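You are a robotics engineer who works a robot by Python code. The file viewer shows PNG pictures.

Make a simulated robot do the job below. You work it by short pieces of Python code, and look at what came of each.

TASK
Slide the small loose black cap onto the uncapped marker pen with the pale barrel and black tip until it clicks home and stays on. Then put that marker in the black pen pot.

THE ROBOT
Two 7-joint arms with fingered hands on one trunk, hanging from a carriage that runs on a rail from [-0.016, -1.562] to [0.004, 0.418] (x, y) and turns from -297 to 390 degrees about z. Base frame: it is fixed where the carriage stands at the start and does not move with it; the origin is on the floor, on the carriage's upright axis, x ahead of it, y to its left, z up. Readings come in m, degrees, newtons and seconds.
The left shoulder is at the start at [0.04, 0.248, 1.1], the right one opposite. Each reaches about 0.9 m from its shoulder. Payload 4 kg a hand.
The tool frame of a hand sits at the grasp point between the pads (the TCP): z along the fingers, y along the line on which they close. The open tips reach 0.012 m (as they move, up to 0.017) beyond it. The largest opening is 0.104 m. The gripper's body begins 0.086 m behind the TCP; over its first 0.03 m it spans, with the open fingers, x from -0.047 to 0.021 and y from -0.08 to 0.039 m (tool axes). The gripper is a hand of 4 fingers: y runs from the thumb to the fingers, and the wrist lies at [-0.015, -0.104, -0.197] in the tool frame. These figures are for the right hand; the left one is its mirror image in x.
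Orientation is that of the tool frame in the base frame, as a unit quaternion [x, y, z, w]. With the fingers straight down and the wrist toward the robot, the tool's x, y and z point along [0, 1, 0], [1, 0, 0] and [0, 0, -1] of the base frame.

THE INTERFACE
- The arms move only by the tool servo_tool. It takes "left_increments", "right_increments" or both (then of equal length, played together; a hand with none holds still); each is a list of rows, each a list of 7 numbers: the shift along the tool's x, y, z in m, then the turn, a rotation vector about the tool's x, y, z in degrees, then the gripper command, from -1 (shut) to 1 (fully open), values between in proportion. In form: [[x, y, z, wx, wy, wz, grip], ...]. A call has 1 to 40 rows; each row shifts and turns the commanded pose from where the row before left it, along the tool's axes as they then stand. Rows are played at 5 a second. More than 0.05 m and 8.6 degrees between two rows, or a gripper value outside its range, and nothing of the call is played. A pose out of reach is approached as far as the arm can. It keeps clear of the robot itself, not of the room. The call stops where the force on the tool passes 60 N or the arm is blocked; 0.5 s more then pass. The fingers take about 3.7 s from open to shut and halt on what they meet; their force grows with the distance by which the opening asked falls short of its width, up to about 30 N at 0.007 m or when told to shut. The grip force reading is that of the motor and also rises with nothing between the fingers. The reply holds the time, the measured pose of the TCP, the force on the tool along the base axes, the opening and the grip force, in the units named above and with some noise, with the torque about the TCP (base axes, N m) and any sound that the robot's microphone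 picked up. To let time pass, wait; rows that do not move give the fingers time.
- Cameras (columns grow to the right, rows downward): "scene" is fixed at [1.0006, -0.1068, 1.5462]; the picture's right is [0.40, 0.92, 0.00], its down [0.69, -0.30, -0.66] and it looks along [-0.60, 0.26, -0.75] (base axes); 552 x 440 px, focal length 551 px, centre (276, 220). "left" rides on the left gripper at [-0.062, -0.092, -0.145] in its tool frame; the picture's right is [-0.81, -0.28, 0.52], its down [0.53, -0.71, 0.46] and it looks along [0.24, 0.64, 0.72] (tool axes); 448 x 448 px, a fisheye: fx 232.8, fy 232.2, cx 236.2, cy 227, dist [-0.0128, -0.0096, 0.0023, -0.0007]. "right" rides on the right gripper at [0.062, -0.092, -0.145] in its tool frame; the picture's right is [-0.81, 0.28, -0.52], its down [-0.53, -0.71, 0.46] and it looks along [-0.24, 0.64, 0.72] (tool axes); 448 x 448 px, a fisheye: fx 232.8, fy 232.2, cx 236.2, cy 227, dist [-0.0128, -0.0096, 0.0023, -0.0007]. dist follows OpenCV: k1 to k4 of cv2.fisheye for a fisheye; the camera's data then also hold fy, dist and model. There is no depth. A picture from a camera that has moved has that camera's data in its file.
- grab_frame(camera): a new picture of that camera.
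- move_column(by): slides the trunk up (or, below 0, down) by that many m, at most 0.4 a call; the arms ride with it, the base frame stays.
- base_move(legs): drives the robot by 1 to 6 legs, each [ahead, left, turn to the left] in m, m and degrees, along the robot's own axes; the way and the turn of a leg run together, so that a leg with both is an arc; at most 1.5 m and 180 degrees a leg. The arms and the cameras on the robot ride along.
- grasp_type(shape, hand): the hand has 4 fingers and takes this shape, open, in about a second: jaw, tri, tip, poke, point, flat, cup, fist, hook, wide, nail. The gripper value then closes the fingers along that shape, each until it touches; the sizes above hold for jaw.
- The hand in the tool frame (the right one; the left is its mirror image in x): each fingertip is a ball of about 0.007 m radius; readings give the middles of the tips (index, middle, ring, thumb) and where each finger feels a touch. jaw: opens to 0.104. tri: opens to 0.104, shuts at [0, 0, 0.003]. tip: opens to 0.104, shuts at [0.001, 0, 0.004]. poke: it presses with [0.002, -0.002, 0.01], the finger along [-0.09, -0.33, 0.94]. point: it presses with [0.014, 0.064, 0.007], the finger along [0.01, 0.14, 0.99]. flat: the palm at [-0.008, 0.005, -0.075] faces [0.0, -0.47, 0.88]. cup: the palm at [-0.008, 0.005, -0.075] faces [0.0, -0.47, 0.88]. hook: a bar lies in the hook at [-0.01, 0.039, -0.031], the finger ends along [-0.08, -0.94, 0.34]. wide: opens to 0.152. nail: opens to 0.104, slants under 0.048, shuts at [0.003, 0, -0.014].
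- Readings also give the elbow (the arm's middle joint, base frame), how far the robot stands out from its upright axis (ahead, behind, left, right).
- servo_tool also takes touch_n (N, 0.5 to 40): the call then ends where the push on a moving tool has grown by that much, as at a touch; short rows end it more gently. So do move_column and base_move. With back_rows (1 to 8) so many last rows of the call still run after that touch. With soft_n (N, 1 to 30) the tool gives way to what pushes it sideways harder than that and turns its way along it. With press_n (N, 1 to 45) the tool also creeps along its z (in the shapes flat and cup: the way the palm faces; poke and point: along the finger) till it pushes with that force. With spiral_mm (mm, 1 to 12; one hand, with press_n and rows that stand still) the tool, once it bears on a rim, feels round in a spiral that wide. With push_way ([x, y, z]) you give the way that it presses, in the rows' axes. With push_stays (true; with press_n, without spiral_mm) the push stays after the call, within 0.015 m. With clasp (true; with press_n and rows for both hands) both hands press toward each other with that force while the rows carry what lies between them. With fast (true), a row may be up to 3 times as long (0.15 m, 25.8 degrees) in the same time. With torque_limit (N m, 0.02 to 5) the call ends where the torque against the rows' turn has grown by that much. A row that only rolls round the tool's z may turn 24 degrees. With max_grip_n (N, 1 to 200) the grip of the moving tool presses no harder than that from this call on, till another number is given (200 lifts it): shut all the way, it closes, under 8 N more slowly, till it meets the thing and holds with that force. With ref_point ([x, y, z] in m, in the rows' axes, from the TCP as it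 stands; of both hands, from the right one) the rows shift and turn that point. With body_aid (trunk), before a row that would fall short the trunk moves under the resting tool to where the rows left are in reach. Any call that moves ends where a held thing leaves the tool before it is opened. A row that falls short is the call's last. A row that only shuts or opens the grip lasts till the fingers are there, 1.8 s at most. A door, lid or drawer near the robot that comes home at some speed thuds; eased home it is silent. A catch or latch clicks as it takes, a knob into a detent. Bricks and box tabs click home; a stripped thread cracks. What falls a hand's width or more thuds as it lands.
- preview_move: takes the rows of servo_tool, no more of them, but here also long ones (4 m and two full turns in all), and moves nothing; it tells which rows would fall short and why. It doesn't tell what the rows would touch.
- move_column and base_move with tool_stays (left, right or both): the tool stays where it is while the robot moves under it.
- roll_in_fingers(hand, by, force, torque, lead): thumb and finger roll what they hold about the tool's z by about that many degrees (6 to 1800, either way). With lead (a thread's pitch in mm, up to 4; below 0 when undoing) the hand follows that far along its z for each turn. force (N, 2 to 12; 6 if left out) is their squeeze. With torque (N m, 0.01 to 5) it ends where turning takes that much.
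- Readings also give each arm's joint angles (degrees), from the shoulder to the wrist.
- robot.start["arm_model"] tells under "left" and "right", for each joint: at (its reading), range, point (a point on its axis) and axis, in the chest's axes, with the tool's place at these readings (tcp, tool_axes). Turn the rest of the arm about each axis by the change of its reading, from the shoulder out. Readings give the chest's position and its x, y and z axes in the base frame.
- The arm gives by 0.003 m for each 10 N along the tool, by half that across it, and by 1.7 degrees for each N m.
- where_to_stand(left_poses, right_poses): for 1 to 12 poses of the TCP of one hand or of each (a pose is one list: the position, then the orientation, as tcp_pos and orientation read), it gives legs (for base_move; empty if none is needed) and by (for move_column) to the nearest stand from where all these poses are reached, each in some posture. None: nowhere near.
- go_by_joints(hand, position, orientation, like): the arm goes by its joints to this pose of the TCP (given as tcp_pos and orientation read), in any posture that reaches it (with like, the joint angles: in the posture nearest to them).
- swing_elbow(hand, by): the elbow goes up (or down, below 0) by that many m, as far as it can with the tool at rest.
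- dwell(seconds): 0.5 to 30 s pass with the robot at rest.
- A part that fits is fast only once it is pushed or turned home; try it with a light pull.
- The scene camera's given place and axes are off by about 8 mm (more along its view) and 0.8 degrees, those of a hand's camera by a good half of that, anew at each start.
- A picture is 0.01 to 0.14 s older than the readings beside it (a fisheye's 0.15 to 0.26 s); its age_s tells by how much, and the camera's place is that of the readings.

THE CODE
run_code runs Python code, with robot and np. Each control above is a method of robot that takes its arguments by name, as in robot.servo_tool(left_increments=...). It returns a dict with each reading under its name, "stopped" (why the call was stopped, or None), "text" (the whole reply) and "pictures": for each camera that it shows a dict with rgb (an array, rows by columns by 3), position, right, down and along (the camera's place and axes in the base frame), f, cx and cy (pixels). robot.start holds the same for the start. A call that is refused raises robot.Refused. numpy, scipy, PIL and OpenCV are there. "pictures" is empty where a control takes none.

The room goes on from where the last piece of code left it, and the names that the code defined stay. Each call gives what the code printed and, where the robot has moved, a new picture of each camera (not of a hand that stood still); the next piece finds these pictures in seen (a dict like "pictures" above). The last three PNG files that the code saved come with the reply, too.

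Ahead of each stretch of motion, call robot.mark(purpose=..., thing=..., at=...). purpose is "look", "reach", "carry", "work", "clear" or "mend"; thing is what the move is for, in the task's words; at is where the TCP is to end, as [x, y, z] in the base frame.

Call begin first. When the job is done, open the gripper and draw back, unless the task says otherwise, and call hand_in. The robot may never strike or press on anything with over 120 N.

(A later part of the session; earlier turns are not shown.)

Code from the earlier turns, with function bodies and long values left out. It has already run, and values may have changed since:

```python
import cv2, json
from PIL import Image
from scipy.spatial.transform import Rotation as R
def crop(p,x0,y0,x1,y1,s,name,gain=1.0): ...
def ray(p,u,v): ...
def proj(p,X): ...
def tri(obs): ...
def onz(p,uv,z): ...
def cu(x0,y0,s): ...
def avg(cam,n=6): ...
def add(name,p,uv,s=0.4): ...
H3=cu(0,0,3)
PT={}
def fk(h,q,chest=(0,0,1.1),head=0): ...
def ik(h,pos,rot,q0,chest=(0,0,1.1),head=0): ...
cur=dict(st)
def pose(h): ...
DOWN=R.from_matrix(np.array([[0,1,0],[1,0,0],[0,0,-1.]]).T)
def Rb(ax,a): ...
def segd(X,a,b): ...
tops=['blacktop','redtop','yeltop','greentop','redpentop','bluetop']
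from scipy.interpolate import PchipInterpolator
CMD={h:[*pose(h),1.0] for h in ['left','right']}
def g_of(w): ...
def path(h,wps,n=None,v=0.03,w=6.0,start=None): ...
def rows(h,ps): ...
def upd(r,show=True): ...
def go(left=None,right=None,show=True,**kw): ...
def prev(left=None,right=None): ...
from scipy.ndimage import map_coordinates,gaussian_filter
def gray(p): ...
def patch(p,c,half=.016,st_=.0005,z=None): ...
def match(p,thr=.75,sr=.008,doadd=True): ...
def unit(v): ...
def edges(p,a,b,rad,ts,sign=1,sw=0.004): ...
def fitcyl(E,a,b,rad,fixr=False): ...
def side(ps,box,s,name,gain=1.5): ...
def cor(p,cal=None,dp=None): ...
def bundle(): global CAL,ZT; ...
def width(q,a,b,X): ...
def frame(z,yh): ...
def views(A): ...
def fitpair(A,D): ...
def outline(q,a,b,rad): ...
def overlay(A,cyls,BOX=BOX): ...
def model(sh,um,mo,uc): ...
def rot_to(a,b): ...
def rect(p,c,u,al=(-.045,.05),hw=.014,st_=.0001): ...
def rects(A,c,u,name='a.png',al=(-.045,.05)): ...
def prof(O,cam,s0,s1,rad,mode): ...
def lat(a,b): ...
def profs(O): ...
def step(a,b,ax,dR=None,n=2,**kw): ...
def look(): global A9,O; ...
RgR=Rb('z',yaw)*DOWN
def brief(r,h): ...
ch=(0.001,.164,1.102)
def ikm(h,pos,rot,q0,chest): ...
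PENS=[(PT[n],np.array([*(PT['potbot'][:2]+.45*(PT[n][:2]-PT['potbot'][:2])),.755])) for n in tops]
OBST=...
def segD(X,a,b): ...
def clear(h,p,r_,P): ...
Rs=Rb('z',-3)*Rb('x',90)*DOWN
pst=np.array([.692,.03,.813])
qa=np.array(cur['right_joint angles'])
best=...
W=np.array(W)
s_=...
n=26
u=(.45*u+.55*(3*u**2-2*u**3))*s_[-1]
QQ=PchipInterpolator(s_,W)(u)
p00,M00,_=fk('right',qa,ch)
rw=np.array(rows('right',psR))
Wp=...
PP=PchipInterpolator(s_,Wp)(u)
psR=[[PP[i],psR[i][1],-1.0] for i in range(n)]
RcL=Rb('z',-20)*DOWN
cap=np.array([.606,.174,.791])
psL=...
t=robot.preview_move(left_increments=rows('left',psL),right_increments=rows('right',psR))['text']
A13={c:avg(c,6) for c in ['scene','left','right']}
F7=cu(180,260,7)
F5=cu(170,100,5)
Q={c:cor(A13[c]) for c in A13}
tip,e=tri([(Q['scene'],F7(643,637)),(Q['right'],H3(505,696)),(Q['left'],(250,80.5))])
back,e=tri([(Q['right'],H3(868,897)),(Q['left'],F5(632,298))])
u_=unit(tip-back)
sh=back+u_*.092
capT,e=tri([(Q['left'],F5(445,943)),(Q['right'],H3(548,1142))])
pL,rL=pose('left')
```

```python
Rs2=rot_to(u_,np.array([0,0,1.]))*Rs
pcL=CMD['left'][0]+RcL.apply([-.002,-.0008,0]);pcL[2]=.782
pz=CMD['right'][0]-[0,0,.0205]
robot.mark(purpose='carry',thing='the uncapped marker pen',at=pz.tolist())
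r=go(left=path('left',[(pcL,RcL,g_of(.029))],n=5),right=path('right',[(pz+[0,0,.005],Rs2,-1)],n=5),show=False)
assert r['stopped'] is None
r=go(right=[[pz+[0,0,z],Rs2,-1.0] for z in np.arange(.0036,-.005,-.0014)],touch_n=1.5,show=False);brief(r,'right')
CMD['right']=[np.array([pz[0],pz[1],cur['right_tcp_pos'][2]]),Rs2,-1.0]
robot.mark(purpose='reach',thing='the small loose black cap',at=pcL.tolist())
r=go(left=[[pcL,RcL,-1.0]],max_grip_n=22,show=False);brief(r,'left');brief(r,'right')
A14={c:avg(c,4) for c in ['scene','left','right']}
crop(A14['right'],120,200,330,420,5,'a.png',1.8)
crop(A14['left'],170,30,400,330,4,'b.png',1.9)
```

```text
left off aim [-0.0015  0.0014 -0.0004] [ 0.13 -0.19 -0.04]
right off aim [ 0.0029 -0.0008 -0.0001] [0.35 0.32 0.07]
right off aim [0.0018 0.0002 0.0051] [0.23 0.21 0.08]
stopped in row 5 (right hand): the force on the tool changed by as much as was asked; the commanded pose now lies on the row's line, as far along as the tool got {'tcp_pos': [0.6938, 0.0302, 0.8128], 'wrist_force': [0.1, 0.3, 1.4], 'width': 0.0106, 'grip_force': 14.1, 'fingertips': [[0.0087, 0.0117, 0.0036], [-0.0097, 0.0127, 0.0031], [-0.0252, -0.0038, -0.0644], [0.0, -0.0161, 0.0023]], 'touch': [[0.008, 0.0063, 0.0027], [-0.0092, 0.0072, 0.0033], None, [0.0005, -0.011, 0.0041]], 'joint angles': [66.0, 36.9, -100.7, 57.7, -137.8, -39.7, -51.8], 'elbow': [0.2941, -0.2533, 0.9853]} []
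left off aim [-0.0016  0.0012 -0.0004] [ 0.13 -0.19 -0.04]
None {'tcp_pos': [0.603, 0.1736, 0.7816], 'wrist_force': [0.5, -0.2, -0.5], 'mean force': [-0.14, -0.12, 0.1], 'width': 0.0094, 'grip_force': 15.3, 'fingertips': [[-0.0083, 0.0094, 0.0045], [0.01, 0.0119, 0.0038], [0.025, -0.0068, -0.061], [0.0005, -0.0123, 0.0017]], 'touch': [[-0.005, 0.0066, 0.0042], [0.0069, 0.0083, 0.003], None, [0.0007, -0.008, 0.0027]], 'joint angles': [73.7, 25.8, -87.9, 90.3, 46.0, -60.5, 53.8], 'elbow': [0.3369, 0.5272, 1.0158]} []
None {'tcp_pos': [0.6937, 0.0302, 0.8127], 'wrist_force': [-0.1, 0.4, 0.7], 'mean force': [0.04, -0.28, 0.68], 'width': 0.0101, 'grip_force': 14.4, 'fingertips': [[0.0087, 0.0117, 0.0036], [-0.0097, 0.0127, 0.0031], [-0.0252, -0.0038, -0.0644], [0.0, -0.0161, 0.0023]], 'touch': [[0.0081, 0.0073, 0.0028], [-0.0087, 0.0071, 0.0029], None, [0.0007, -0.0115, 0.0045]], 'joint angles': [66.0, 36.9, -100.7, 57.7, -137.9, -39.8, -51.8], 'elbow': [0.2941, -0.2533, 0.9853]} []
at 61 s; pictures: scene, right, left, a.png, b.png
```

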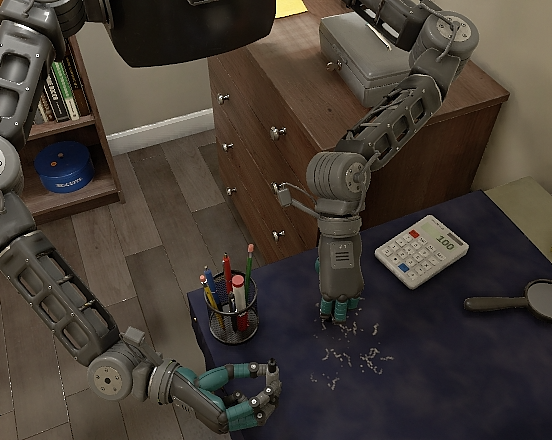

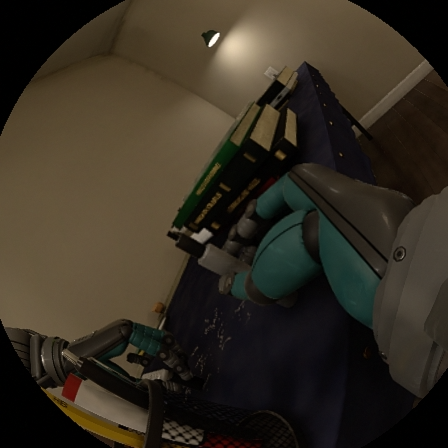

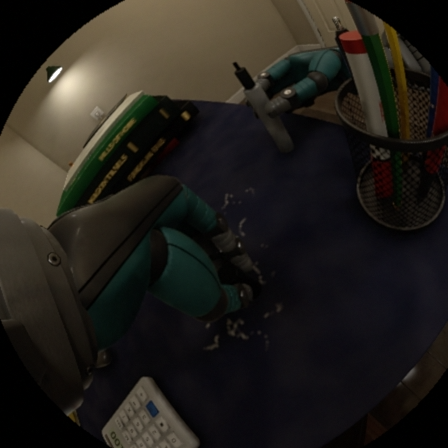

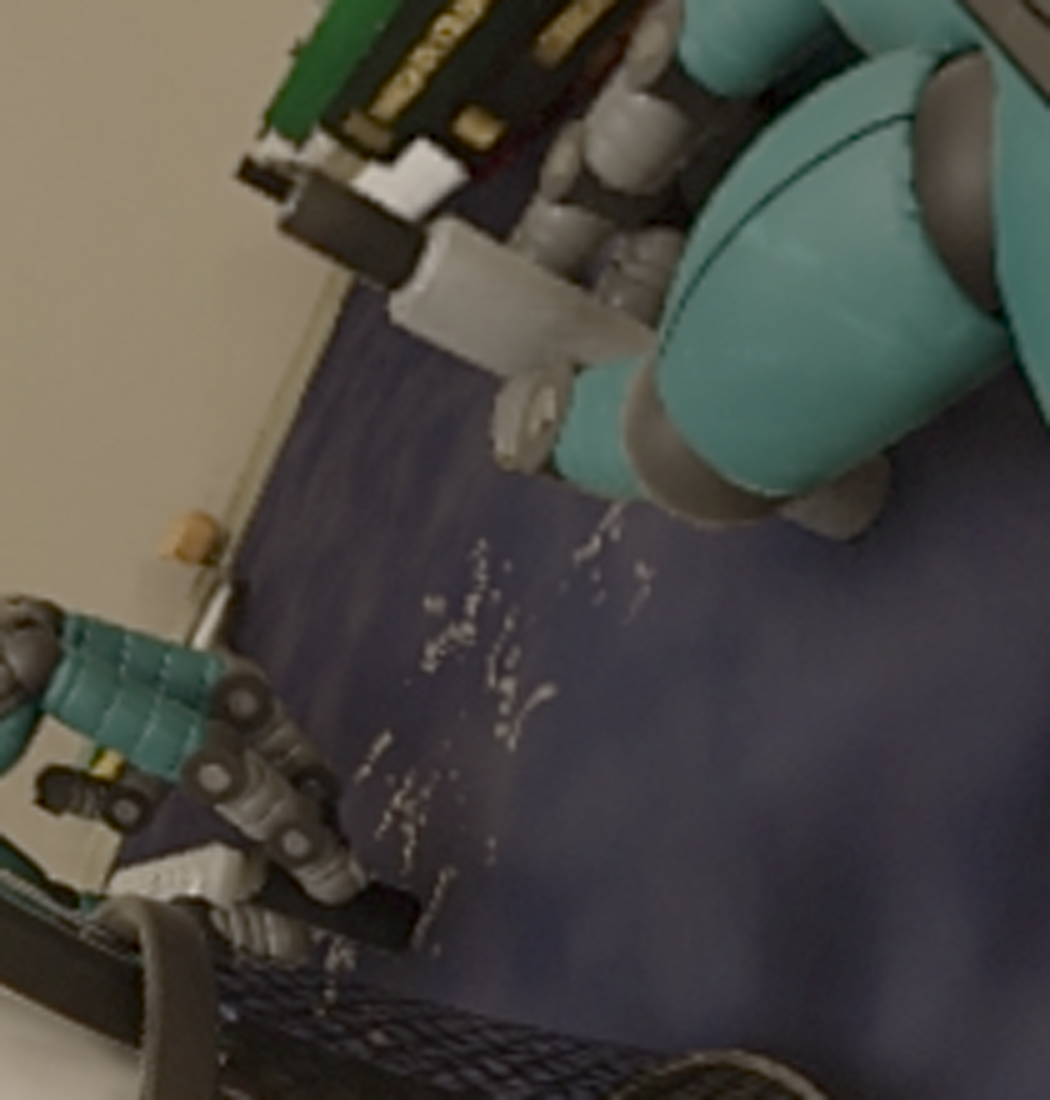

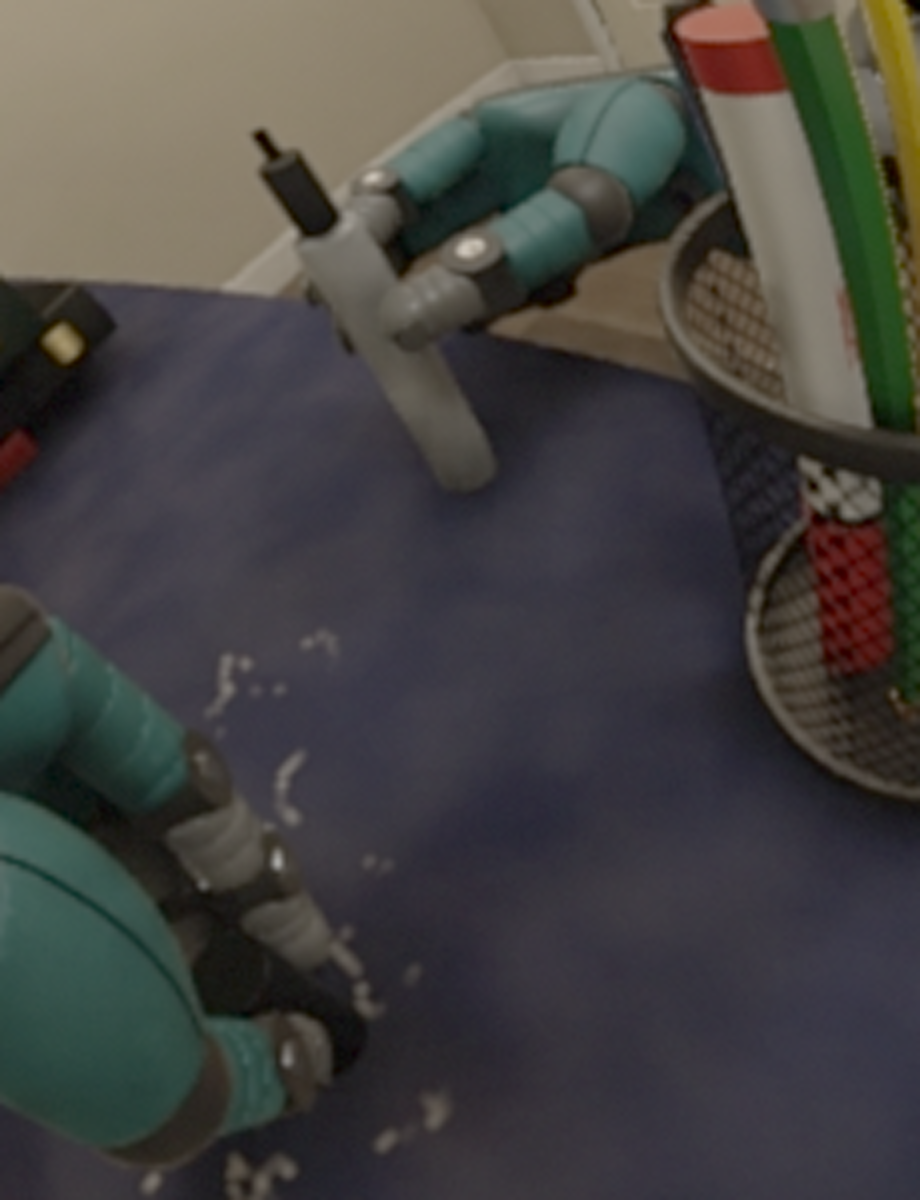

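```python
Q={c:cor(A14[c]) for c in A14}
tip,e=tri([(Q['right'],cu(120,200,5)(240,166)),(Q['left'],cu(170,30,4)(258,130))]);back,e2=tri([(Q['right'],cu(120,200,5)(852,490)),(Q['left'],cu(170,30,4)(467,472))]);print(tip,e,back,e2,unit(tip-back))
RpL=Rb('z',-50)*DOWN;ph=np.array([tip[0],tip[1],.913])
psL=path('left',[(pcL+[.002,0,.045],RcL,-1),(np.array([.655,.115,.905]),Rb('z',-36)*DOWN,-1),(ph,RpL,-1)],n=13)
q=np.array(cur['left_joint angles']);cl=[]
for a in psL:
    q,e,P=ik('left',a[0],a[1],q,ch);cl.append(round(clear('left',a[0],a[1],P),3))
print(cl,q,P[3])
t=robot.preview_move(left_increments=rows('left',psL+[[ph-[0,0,.06],RpL,-1.]]))['text'];print(t);assert t.startswith('every row')
robot.mark(purpose='carry',thing='the small loose black cap',at=ph.tolist())
r=go(left=psL,show=False);brief(r,'left');brief(r,'right')
A15={c:avg(c,8) for c in ['scene','left','right']}
BOX2={'left':(205,235,305,335,12),'right':(85,160,235,290,9),'scene':(235,320,315,400,12)}
overlay(A15,[],BOX2)
```

```text
[0.6925 0.0334 0.871 ] [0.0006, 0.0006] [0.695  0.0343 0.7506] [0.0013, 0.0013] [-0.0213 -0.0076  0.9997]
[np.float64(0.076), np.float64(0.081), np.float64(0.088), np.float64(0.099), np.float64(0.101), np.float64(0.097), np.float64(0.094), np.float64(0.093), np.float64(0.094), np.float64(0.097), np.float64(0.092), np.float64(0.088), np.float64(0.087)] [ 85.2788  -8.0621 -74.2913  35.7304  79.2801 -58.978   -8.8849] [0.3577 0.3375 1.0843]
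every row is in reach
left fingertips at the last pose, as now bent (base frame): [[0.691, 0.021, 0.849], [0.707, 0.032, 0.849], [0.706, 0.056, 0.914], [0.683, 0.044, 0.851]]
left off aim [-0.0009  0.0014 -0.0007] [ 0.04 -0.11  0.13]
None {'tcp_pos': [0.6916, 0.0348, 0.9123], 'wrist_force': [0.8, 0.3, -0.5], 'width': 0.0088, 'grip_force': 15.4, 'fingertips': [[-0.0093, 0.0085, 0.0044], [0.008, 0.0115, 0.0042], [0.0257, -0.0036, -0.065], [0.0003, -0.0142, 0.0035]], 'touch': [[-0.0051, 0.0064, 0.0034], [0.0057, 0.0081, 0.0036], None, [0.0007, -0.0094, 0.0031]], 'joint angles': [86.7, -7.6, -78.6, 36.2, 83.3, -57.6, -8.2], 'elbow': [0.361, 0.3399, 1.089]} []
None {'tcp_pos': [0.6937, 0.0304, 0.8127], 'wrist_force': [0.4, 0.2, 0.6], 'width': 0.01, 'grip_force': 14.7, 'fingertips': [[0.0087, 0.0117, 0.0036], [-0.0097, 0.0127, 0.0031], [-0.0252, -0.0038, -0.0644], [-0.0006, -0.017, 0.0039]], 'touch': [[0.0092, 0.0068, 0.0029], [-0.009, 0.0063, 0.0025], None, [0.0015, -0.0113, 0.0036]], 'joint angles': [66.0, 36.8, -100.7, 57.5, -137.8, -39.9, -51.8], 'elbow': [0.2918, -0.2496, 0.982]} []
at 65 s; pictures: scene, left, a.png, b.png, c.png
```

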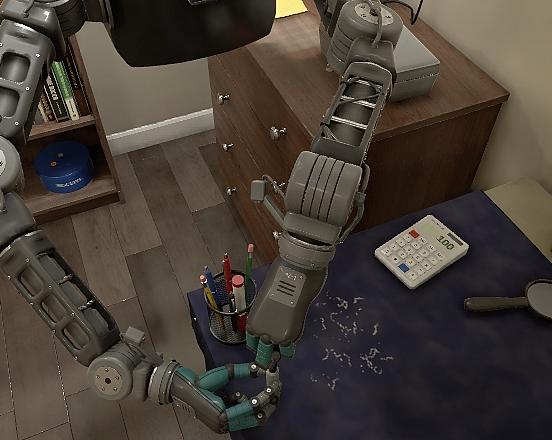

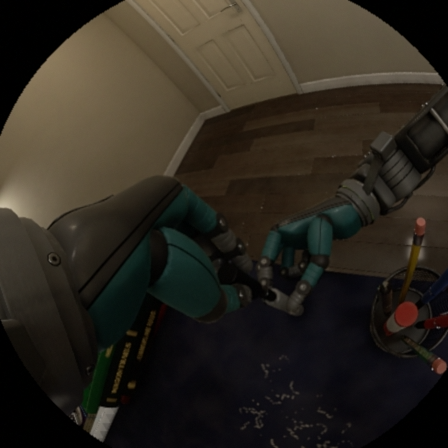

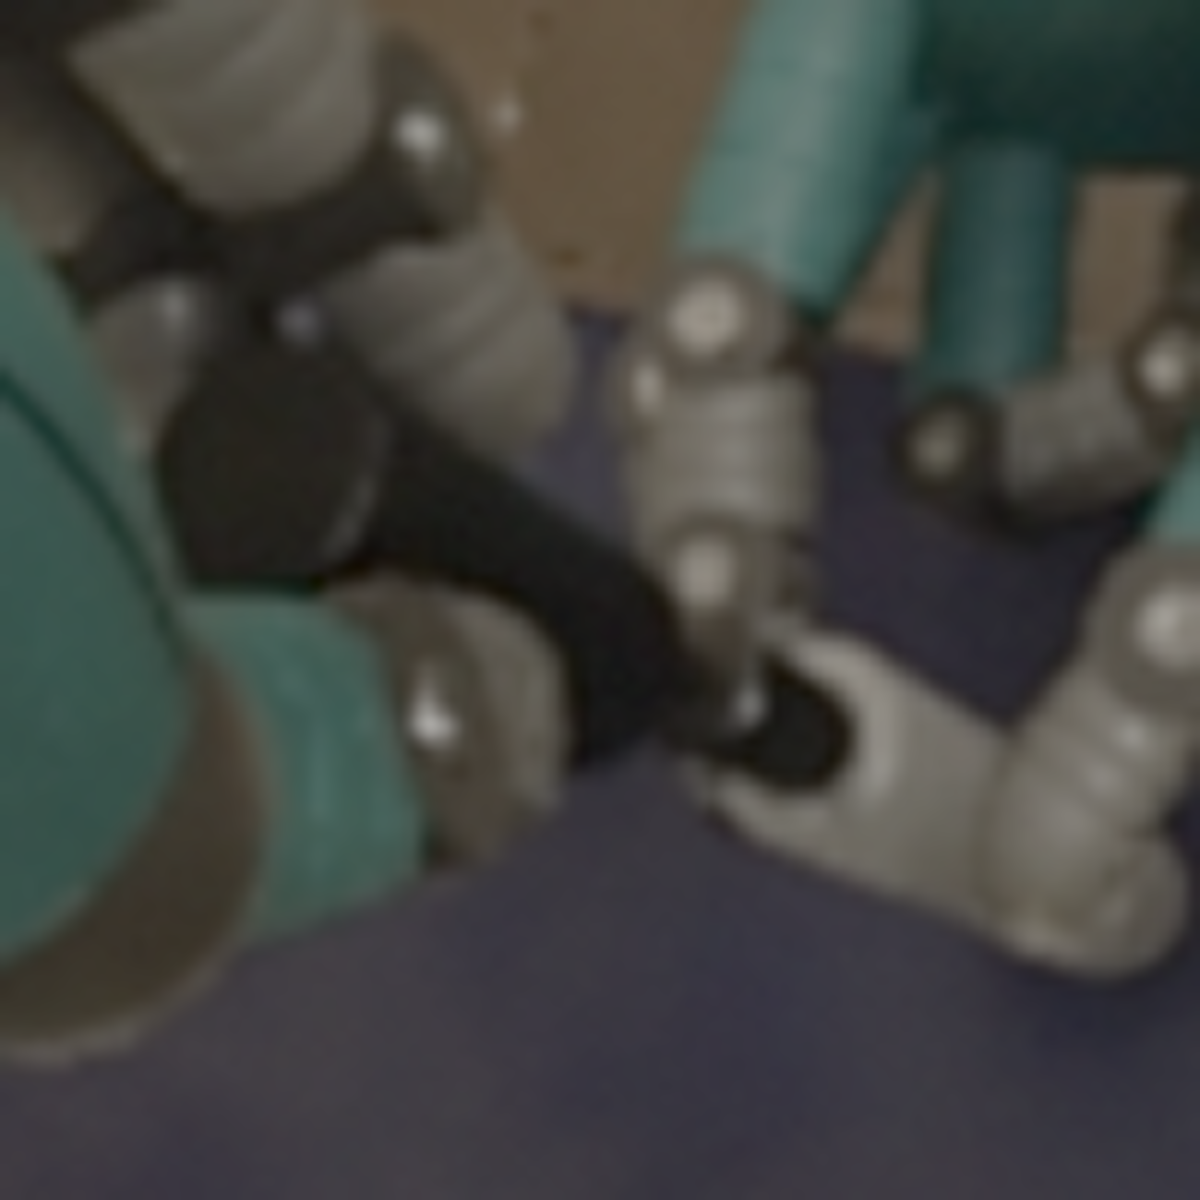

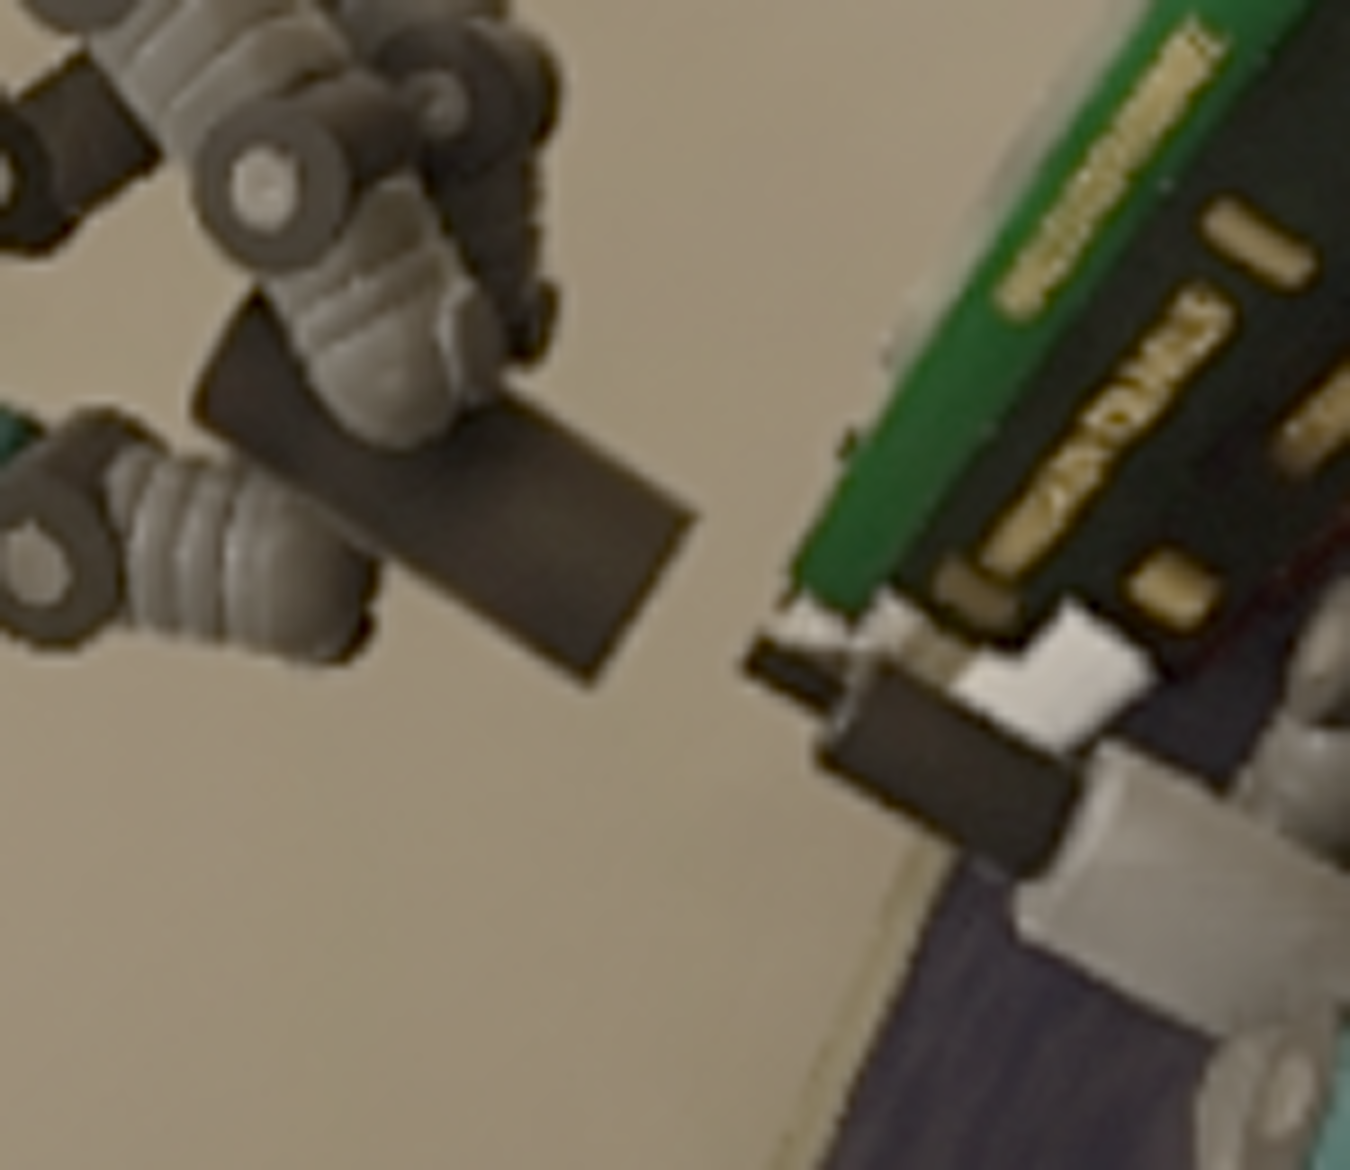

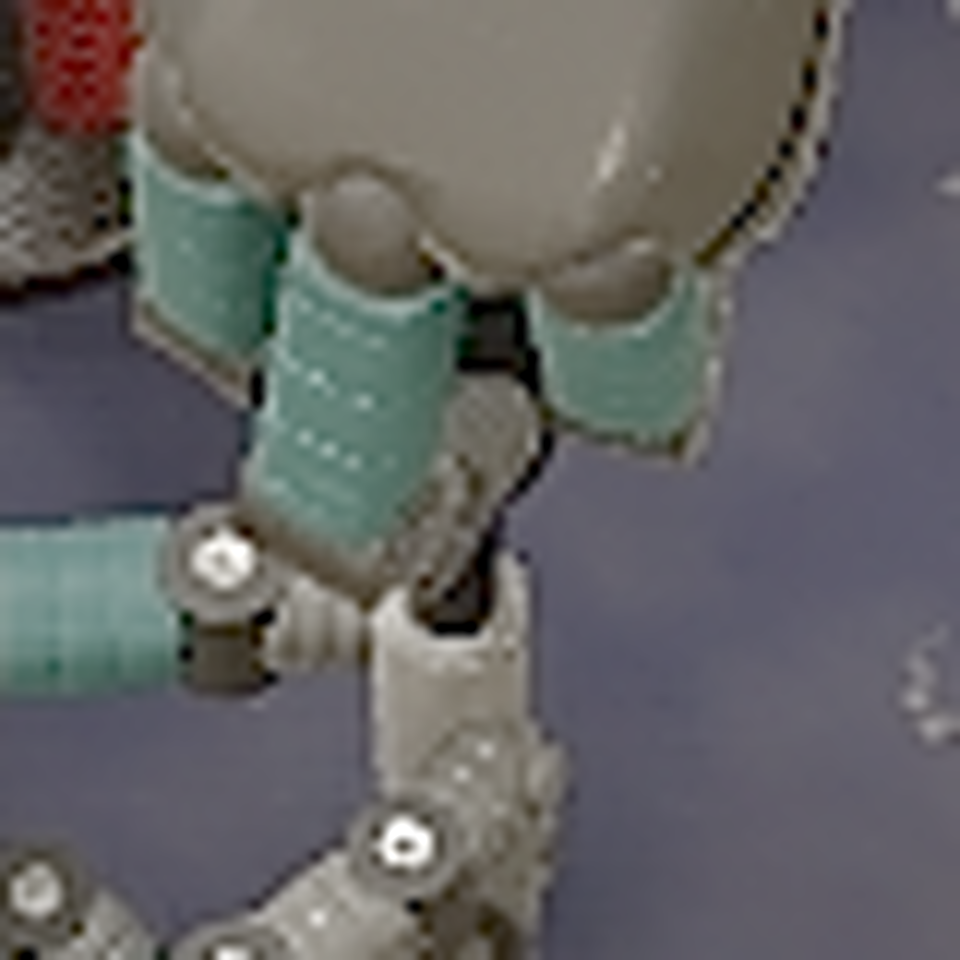

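```python
FL=cu(205,235,12);FR=cu(85,160,9);Z=np.array([0,0,1.])
Q={c:cor(A15[c]) for c in A15}
T={}
for k,(a,b) in {'mouth':((580,660),(645,602)),'top':((277,462),(243,331)),'sh':((790,727),(1050,822)),'back':((1118,900),None),'tip':(None,(752,650))}.items():
    if a and b: T[k],e=tri([(Q['left'],FL(*a)),(Q['right'],FR(*b))]);print(k,T[k],e)
T['back'],e=tri([(Q['left'],FL(1118,900)),(Q['right'],cu(120,200,5)(852,490))]);print(T['back'],e)
um=unit(T['sh']-T['back']);uc=unit(T['top']-T['mouth']);print(um,uc,np.linalg.norm(T['top']-T['mouth']))
def rects2(A,c,u,name='a.png',al=(-.06,.055)):
    ims=[];out={}
    for cam in ['left','right']:
        im,s_,t,n=rect(A[cam],c,u,al,hw=.016);out[cam]=(im,s_,t,n)
        v=(255*(im.clip(0,255)/(90 if cam=='left' else 130)).clip(0,1)**(1/1.9)).astype(np.uint8)
        v[len(t)//2,::8]=[255,0,0];v[::6,int(-al[0]/.0001)]=[255,0,0];ims.append(v)
    Image.fromarray(cv2.resize(np.concatenate(ims,0),None,fx=1.3,fy=1.3)).save(name);return out
nk=T['sh']+um*.0207
O=rects2(A15,nk,um);nL,nR=O['left'][3],O['right'][3];print(nL,nR)
d=T['mouth']-nk;print('offset',d@nL,d@nR,'gap',d@um,'tilt',np.degrees([uc@nL,uc@nR]))
import shutil;shutil.move('a.png','r.png')
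overlay(A15,model(T['sh'],um,T['mouth'],uc),{k:BOX2[k] for k in ['left','right']});Image.open('r.png').save('c.png')
```

```text
mouth [0.694  0.0352 0.8817] [0.0005, 0.0005]
top [0.6941 0.033  0.9231] [0.0006, 0.0006]
sh [0.6942 0.0322 0.8436] [0.0011, 0.0011]
[0.6939 0.0323 0.7536] [0.0005, 0.0005]
[ 0.0038 -0.0013  1.    ] [ 0.0029 -0.0516  0.9987] 0.0414793584765544
[-0.2396 -0.9709 -0.0004] [ 0.8262 -0.5633 -0.0039]
offset -0.0028732511009595917 -0.002051990375465554 gap 0.017395942255938122 tilt [2.8102 1.5811]
at 65 s; pictures: a.png, b.png, c.png
```

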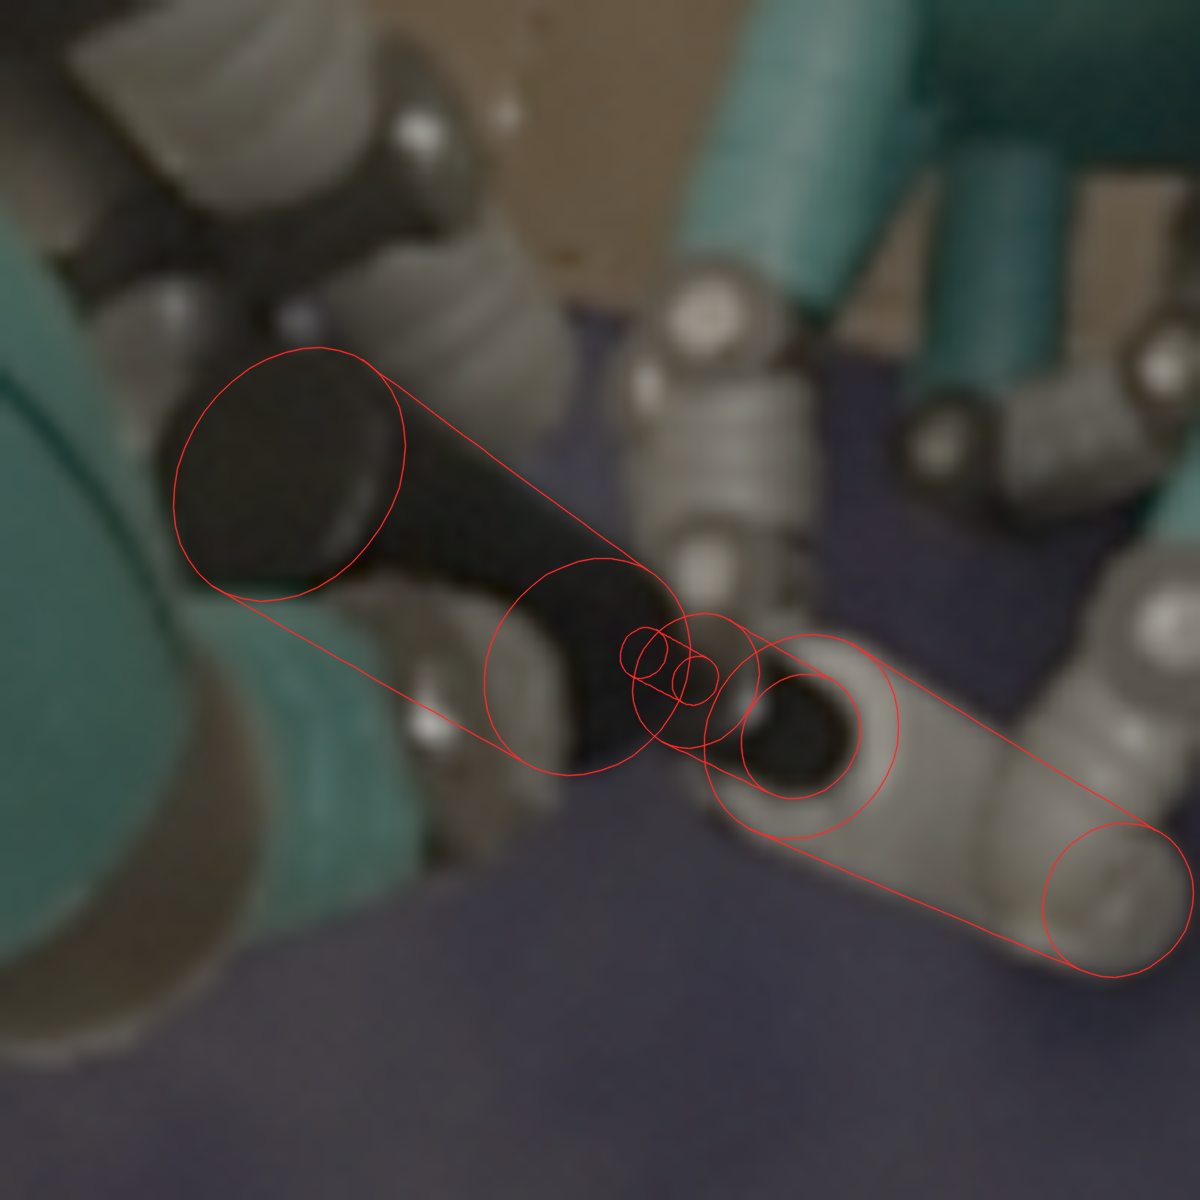

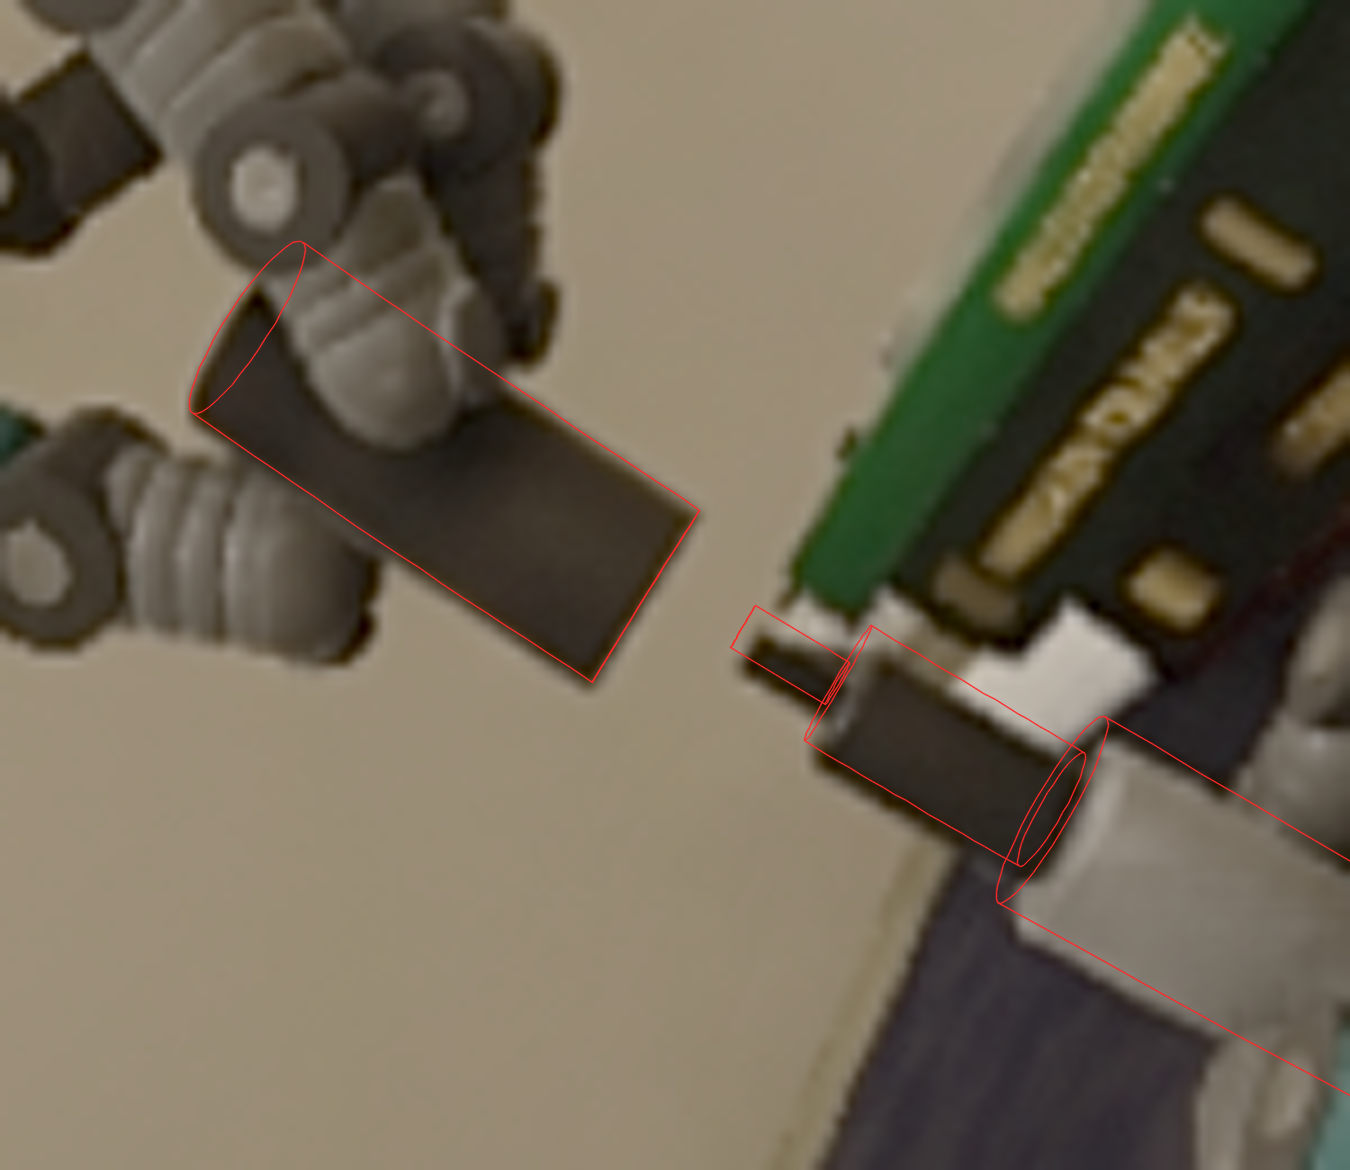

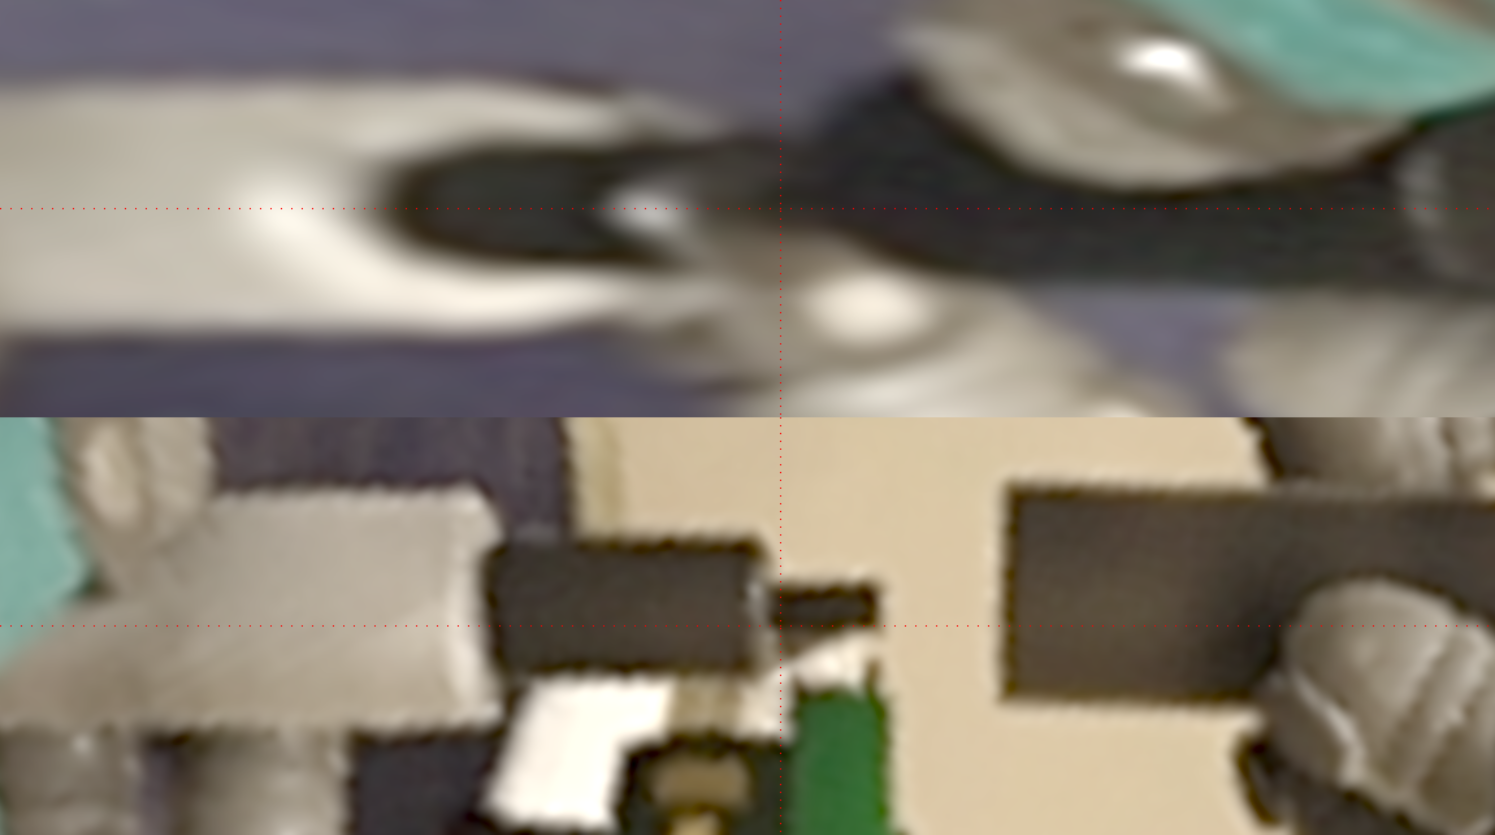

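```python
def edge(O,cam,s0,s1,t0,w=.003):
    im,s_,t,n=O[cam];m=(s_>=s0*1e-3)&(s_<=s1*1e-3);f=im[:,m].mean((1,2))
    d=np.abs(np.gradient(gaussian_filter(f,2)));k=np.abs(t-t0*1e-3)<w
    return round(float(t[k][d[k].argmax()]*1000),2)
def lat(a,b): return np.linalg.solve(np.array([nL,nR,um]),[a,b,0])
def meas(O,m):
    print('right barrel',[edge(O,'right',-33,-26,t) for t in (-10,8)],'neck',[edge(O,'right',-14,-9,t) for t in (-7,4)],edge(O,'right',-7,-3,-7),'cap',[edge(O,'right',m+2,m+6,t) for t in (-10,7)],[edge(O,'right',m+12,m+17,t) for t in (-10,7)])
    print('left barrel',[edge(O,'left',-55,-45,t) for t in (-9.5,9.5)],[edge(O,'left',-35,-25,t) for t in (-9.5,9.5)],'neck',[edge(O,'left',-22,-16,t,.002) for t in (-5,5)],'cap',[edge(O,'left',m+a,m+a+6,7) for a in (0,6,12,20,28)])
meas(O,17.3)
moL=RpL.inv().apply(T['mouth']-pose('left')[0]);print(moL)
def stepL(a,b,ax,ta=0,tb=0,n=2,**kw):
    p,r_,g=CMD['left'];mo=p+r_.apply(moL);dR=rot_to(um,unit(um+lat(ta,tb))) if ta or tb else R.identity()
    r=go(left=path('left',[(mo+dR.apply(p-mo)+lat(a*1e-3,b*1e-3)-um*ax*1e-3,dR*r_,g)],n=n),show=False,**kw)
    brief(r,'left');brief(r,'right');return r
def look2(m=None):
    global A16,O
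    A16={c:avg(c,8) for c in ['left','right']};O=rects2(A16,nk,um)
    if m is not None: meas(O,m)
robot.mark(purpose='work',thing='the small loose black cap onto the marker pen',at=(CMD['left'][0]-um*.039).tolist())
stepL(2.6,1.0,15.0,-.042,-.038,n=4);look2(2.5)
```

```text
right barrel [-10.2, 7.8] neck [-7.0, 4.4] -7.1 cap [-11.0, 6.2] [-10.8, 6.5]
left barrel [-9.2, 9.0] [-9.2, 8.9] neck [-5.7, 5.2] cap [6.2, 6.2, 6.4, 6.5, 7.1]
[0.0021 0.0012 0.0306]
left off aim [ 0.0003  0.001  -0.0005] [0.16 0.02 0.12]
None {'tcp_pos': [0.6917, 0.0333, 0.8974], 'wrist_force': [0.4, -0.3, 0.0], 'width': 0.009, 'grip_force': 15.0, 'fingertips': [[-0.0093, 0.0085, 0.0044], [0.0093, 0.011, 0.0036], [0.0257, -0.0036, -0.065], [0.0003, -0.0142, 0.0035]], 'touch': [[-0.0044, 0.0057, 0.0032], [0.006, 0.0079, 0.0044], None, [0.0008, -0.0091, 0.0031]], 'joint angles': [86.0, -4.2, -83.0, 41.2, 86.8, -52.8, -6.2], 'elbow': [0.3624, 0.3609, 1.0841]} []
None {'tcp_pos': [0.6936, 0.0298, 0.8128], 'wrist_force': [0.6, -0.4, 0.6], 'width': 0.01, 'grip_force': 13.5, 'fingertips': [[0.01, 0.0103, 0.0042], [-0.0074, 0.0129, 0.0043], [-0.0252, -0.0038, -0.0644], [-0.0006, -0.0158, 0.003]], 'touch': [[0.0088, 0.0063, 0.0037], [-0.0099, 0.0084, 0.0029], None, [0.0003, -0.0116, 0.0039]], 'joint angles': [66.0, 36.9, -100.7, 57.6, -137.8, -39.8, -51.8], 'elbow': [0.2918, -0.2496, 0.982]} []
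right barrel [-10.6, 7.7] neck [-7.8, 3.6] -8.0 cap [-10.8, 7.4] [-10.7, 6.7]
left barrel [-7.3, 11.1] [-7.3, 11.1] neck [-3.1, 7.0] cap [8.9, 9.1, 8.6, 8.9, 9.8]
at 66 s; pictures: scene, left, a.png
```

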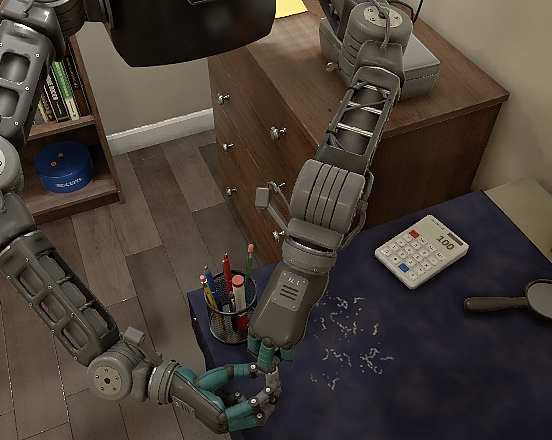

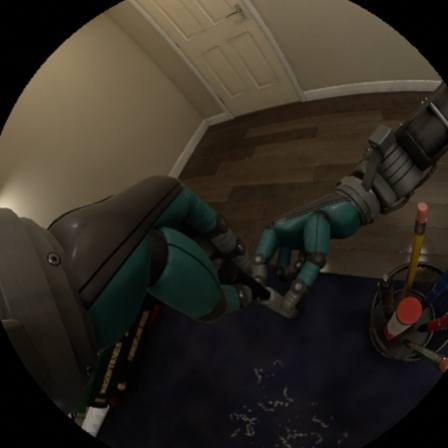

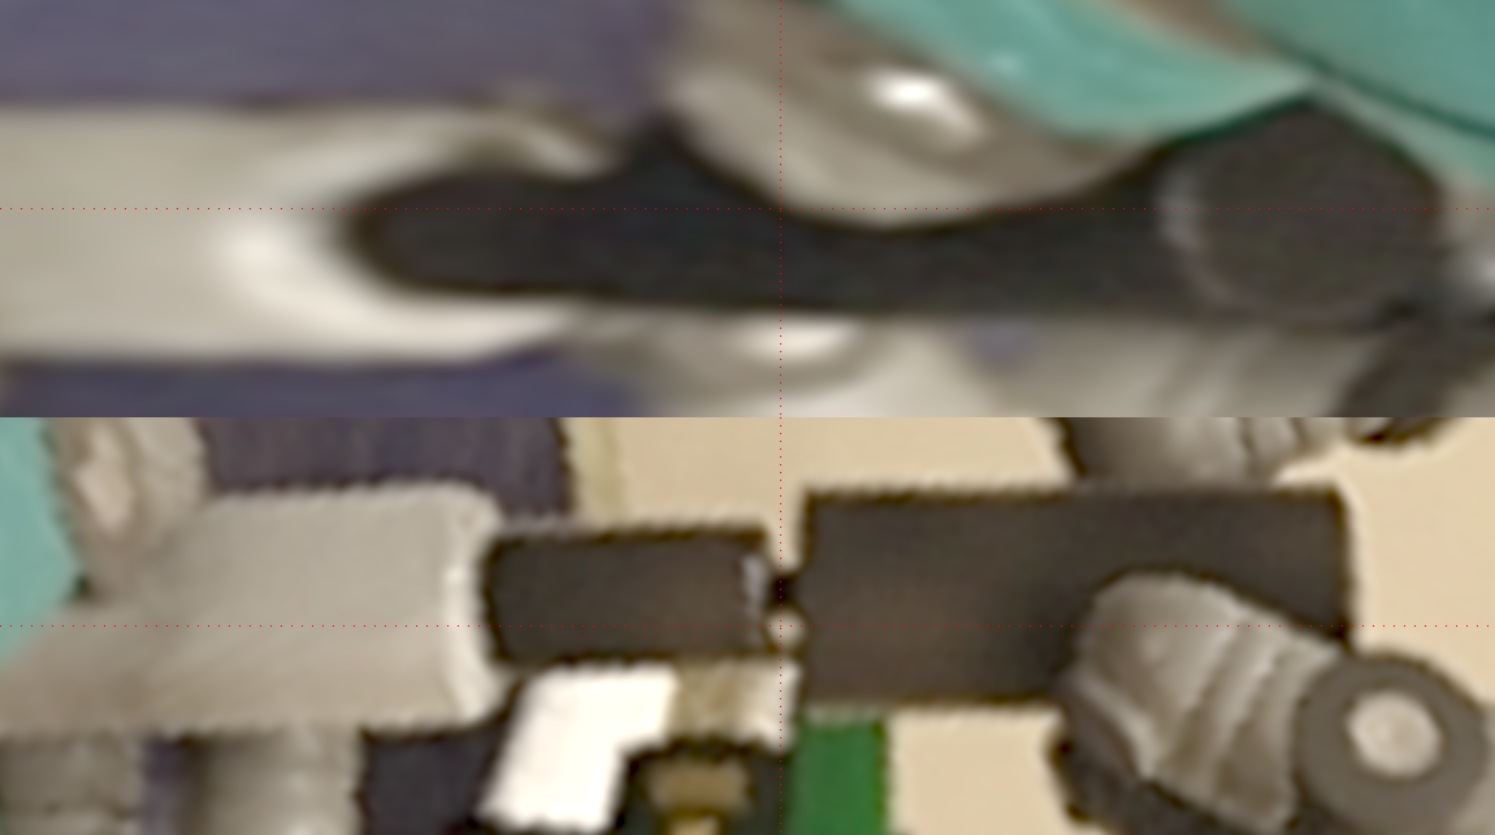

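```python
stepL(1.3,-0.4,1.6,0,-.022,n=2);look2(1)
```

```text
left off aim [-0.001   0.0005 -0.0007] [0.15 0.22 0.04]
None {'tcp_pos': [0.6885, 0.0319, 0.8956], 'wrist_force': [-0.2, -1.1, 0.3], 'width': 0.0095, 'grip_force': 15.8, 'fingertips': [[-0.0093, 0.0085, 0.0044], [0.0093, 0.011, 0.0036], [0.0257, -0.0036, -0.065], [0.0001, -0.0138, 0.0019]], 'touch': [[-0.0059, 0.0053, 0.0038], [0.0064, 0.0079, 0.0042], None, [-0.0003, -0.0087, 0.0028]], 'joint angles': [85.7, -2.7, -83.6, 44.6, 85.3, -51.2, -4.0], 'elbow': [0.3647, 0.3658, 1.0789]} []
None {'tcp_pos': [0.6935, 0.0298, 0.8126], 'wrist_force': [-0.2, -0.2, -0.9], 'width': 0.0099, 'grip_force': 14.1, 'fingertips': [[0.01, 0.0103, 0.0042], [-0.0076, 0.0116, 0.0042], [-0.0252, -0.0038, -0.0644], [-0.0006, -0.0158, 0.003]], 'touch': [[0.0092, 0.0056, 0.0033], [-0.0092, 0.007, 0.0026], None, [0.0008, -0.0104, 0.0036]], 'joint angles': [66.0, 36.9, -100.7, 57.6, -137.9, -39.8, -51.8], 'elbow': [0.2918, -0.2496, 0.982]} []
right barrel [-10.4, 7.7] neck [-7.6, 3.8] -7.8 cap [-10.6, 7.8] [-10.8, 6.8]
left barrel [-7.7, 11.3] [-7.3, 7.7] neck [-3.7, 7.0] cap [10.0, 10.0, 9.9, 10.0, 7.9]
at 67 s; pictures: scene, a.png
```

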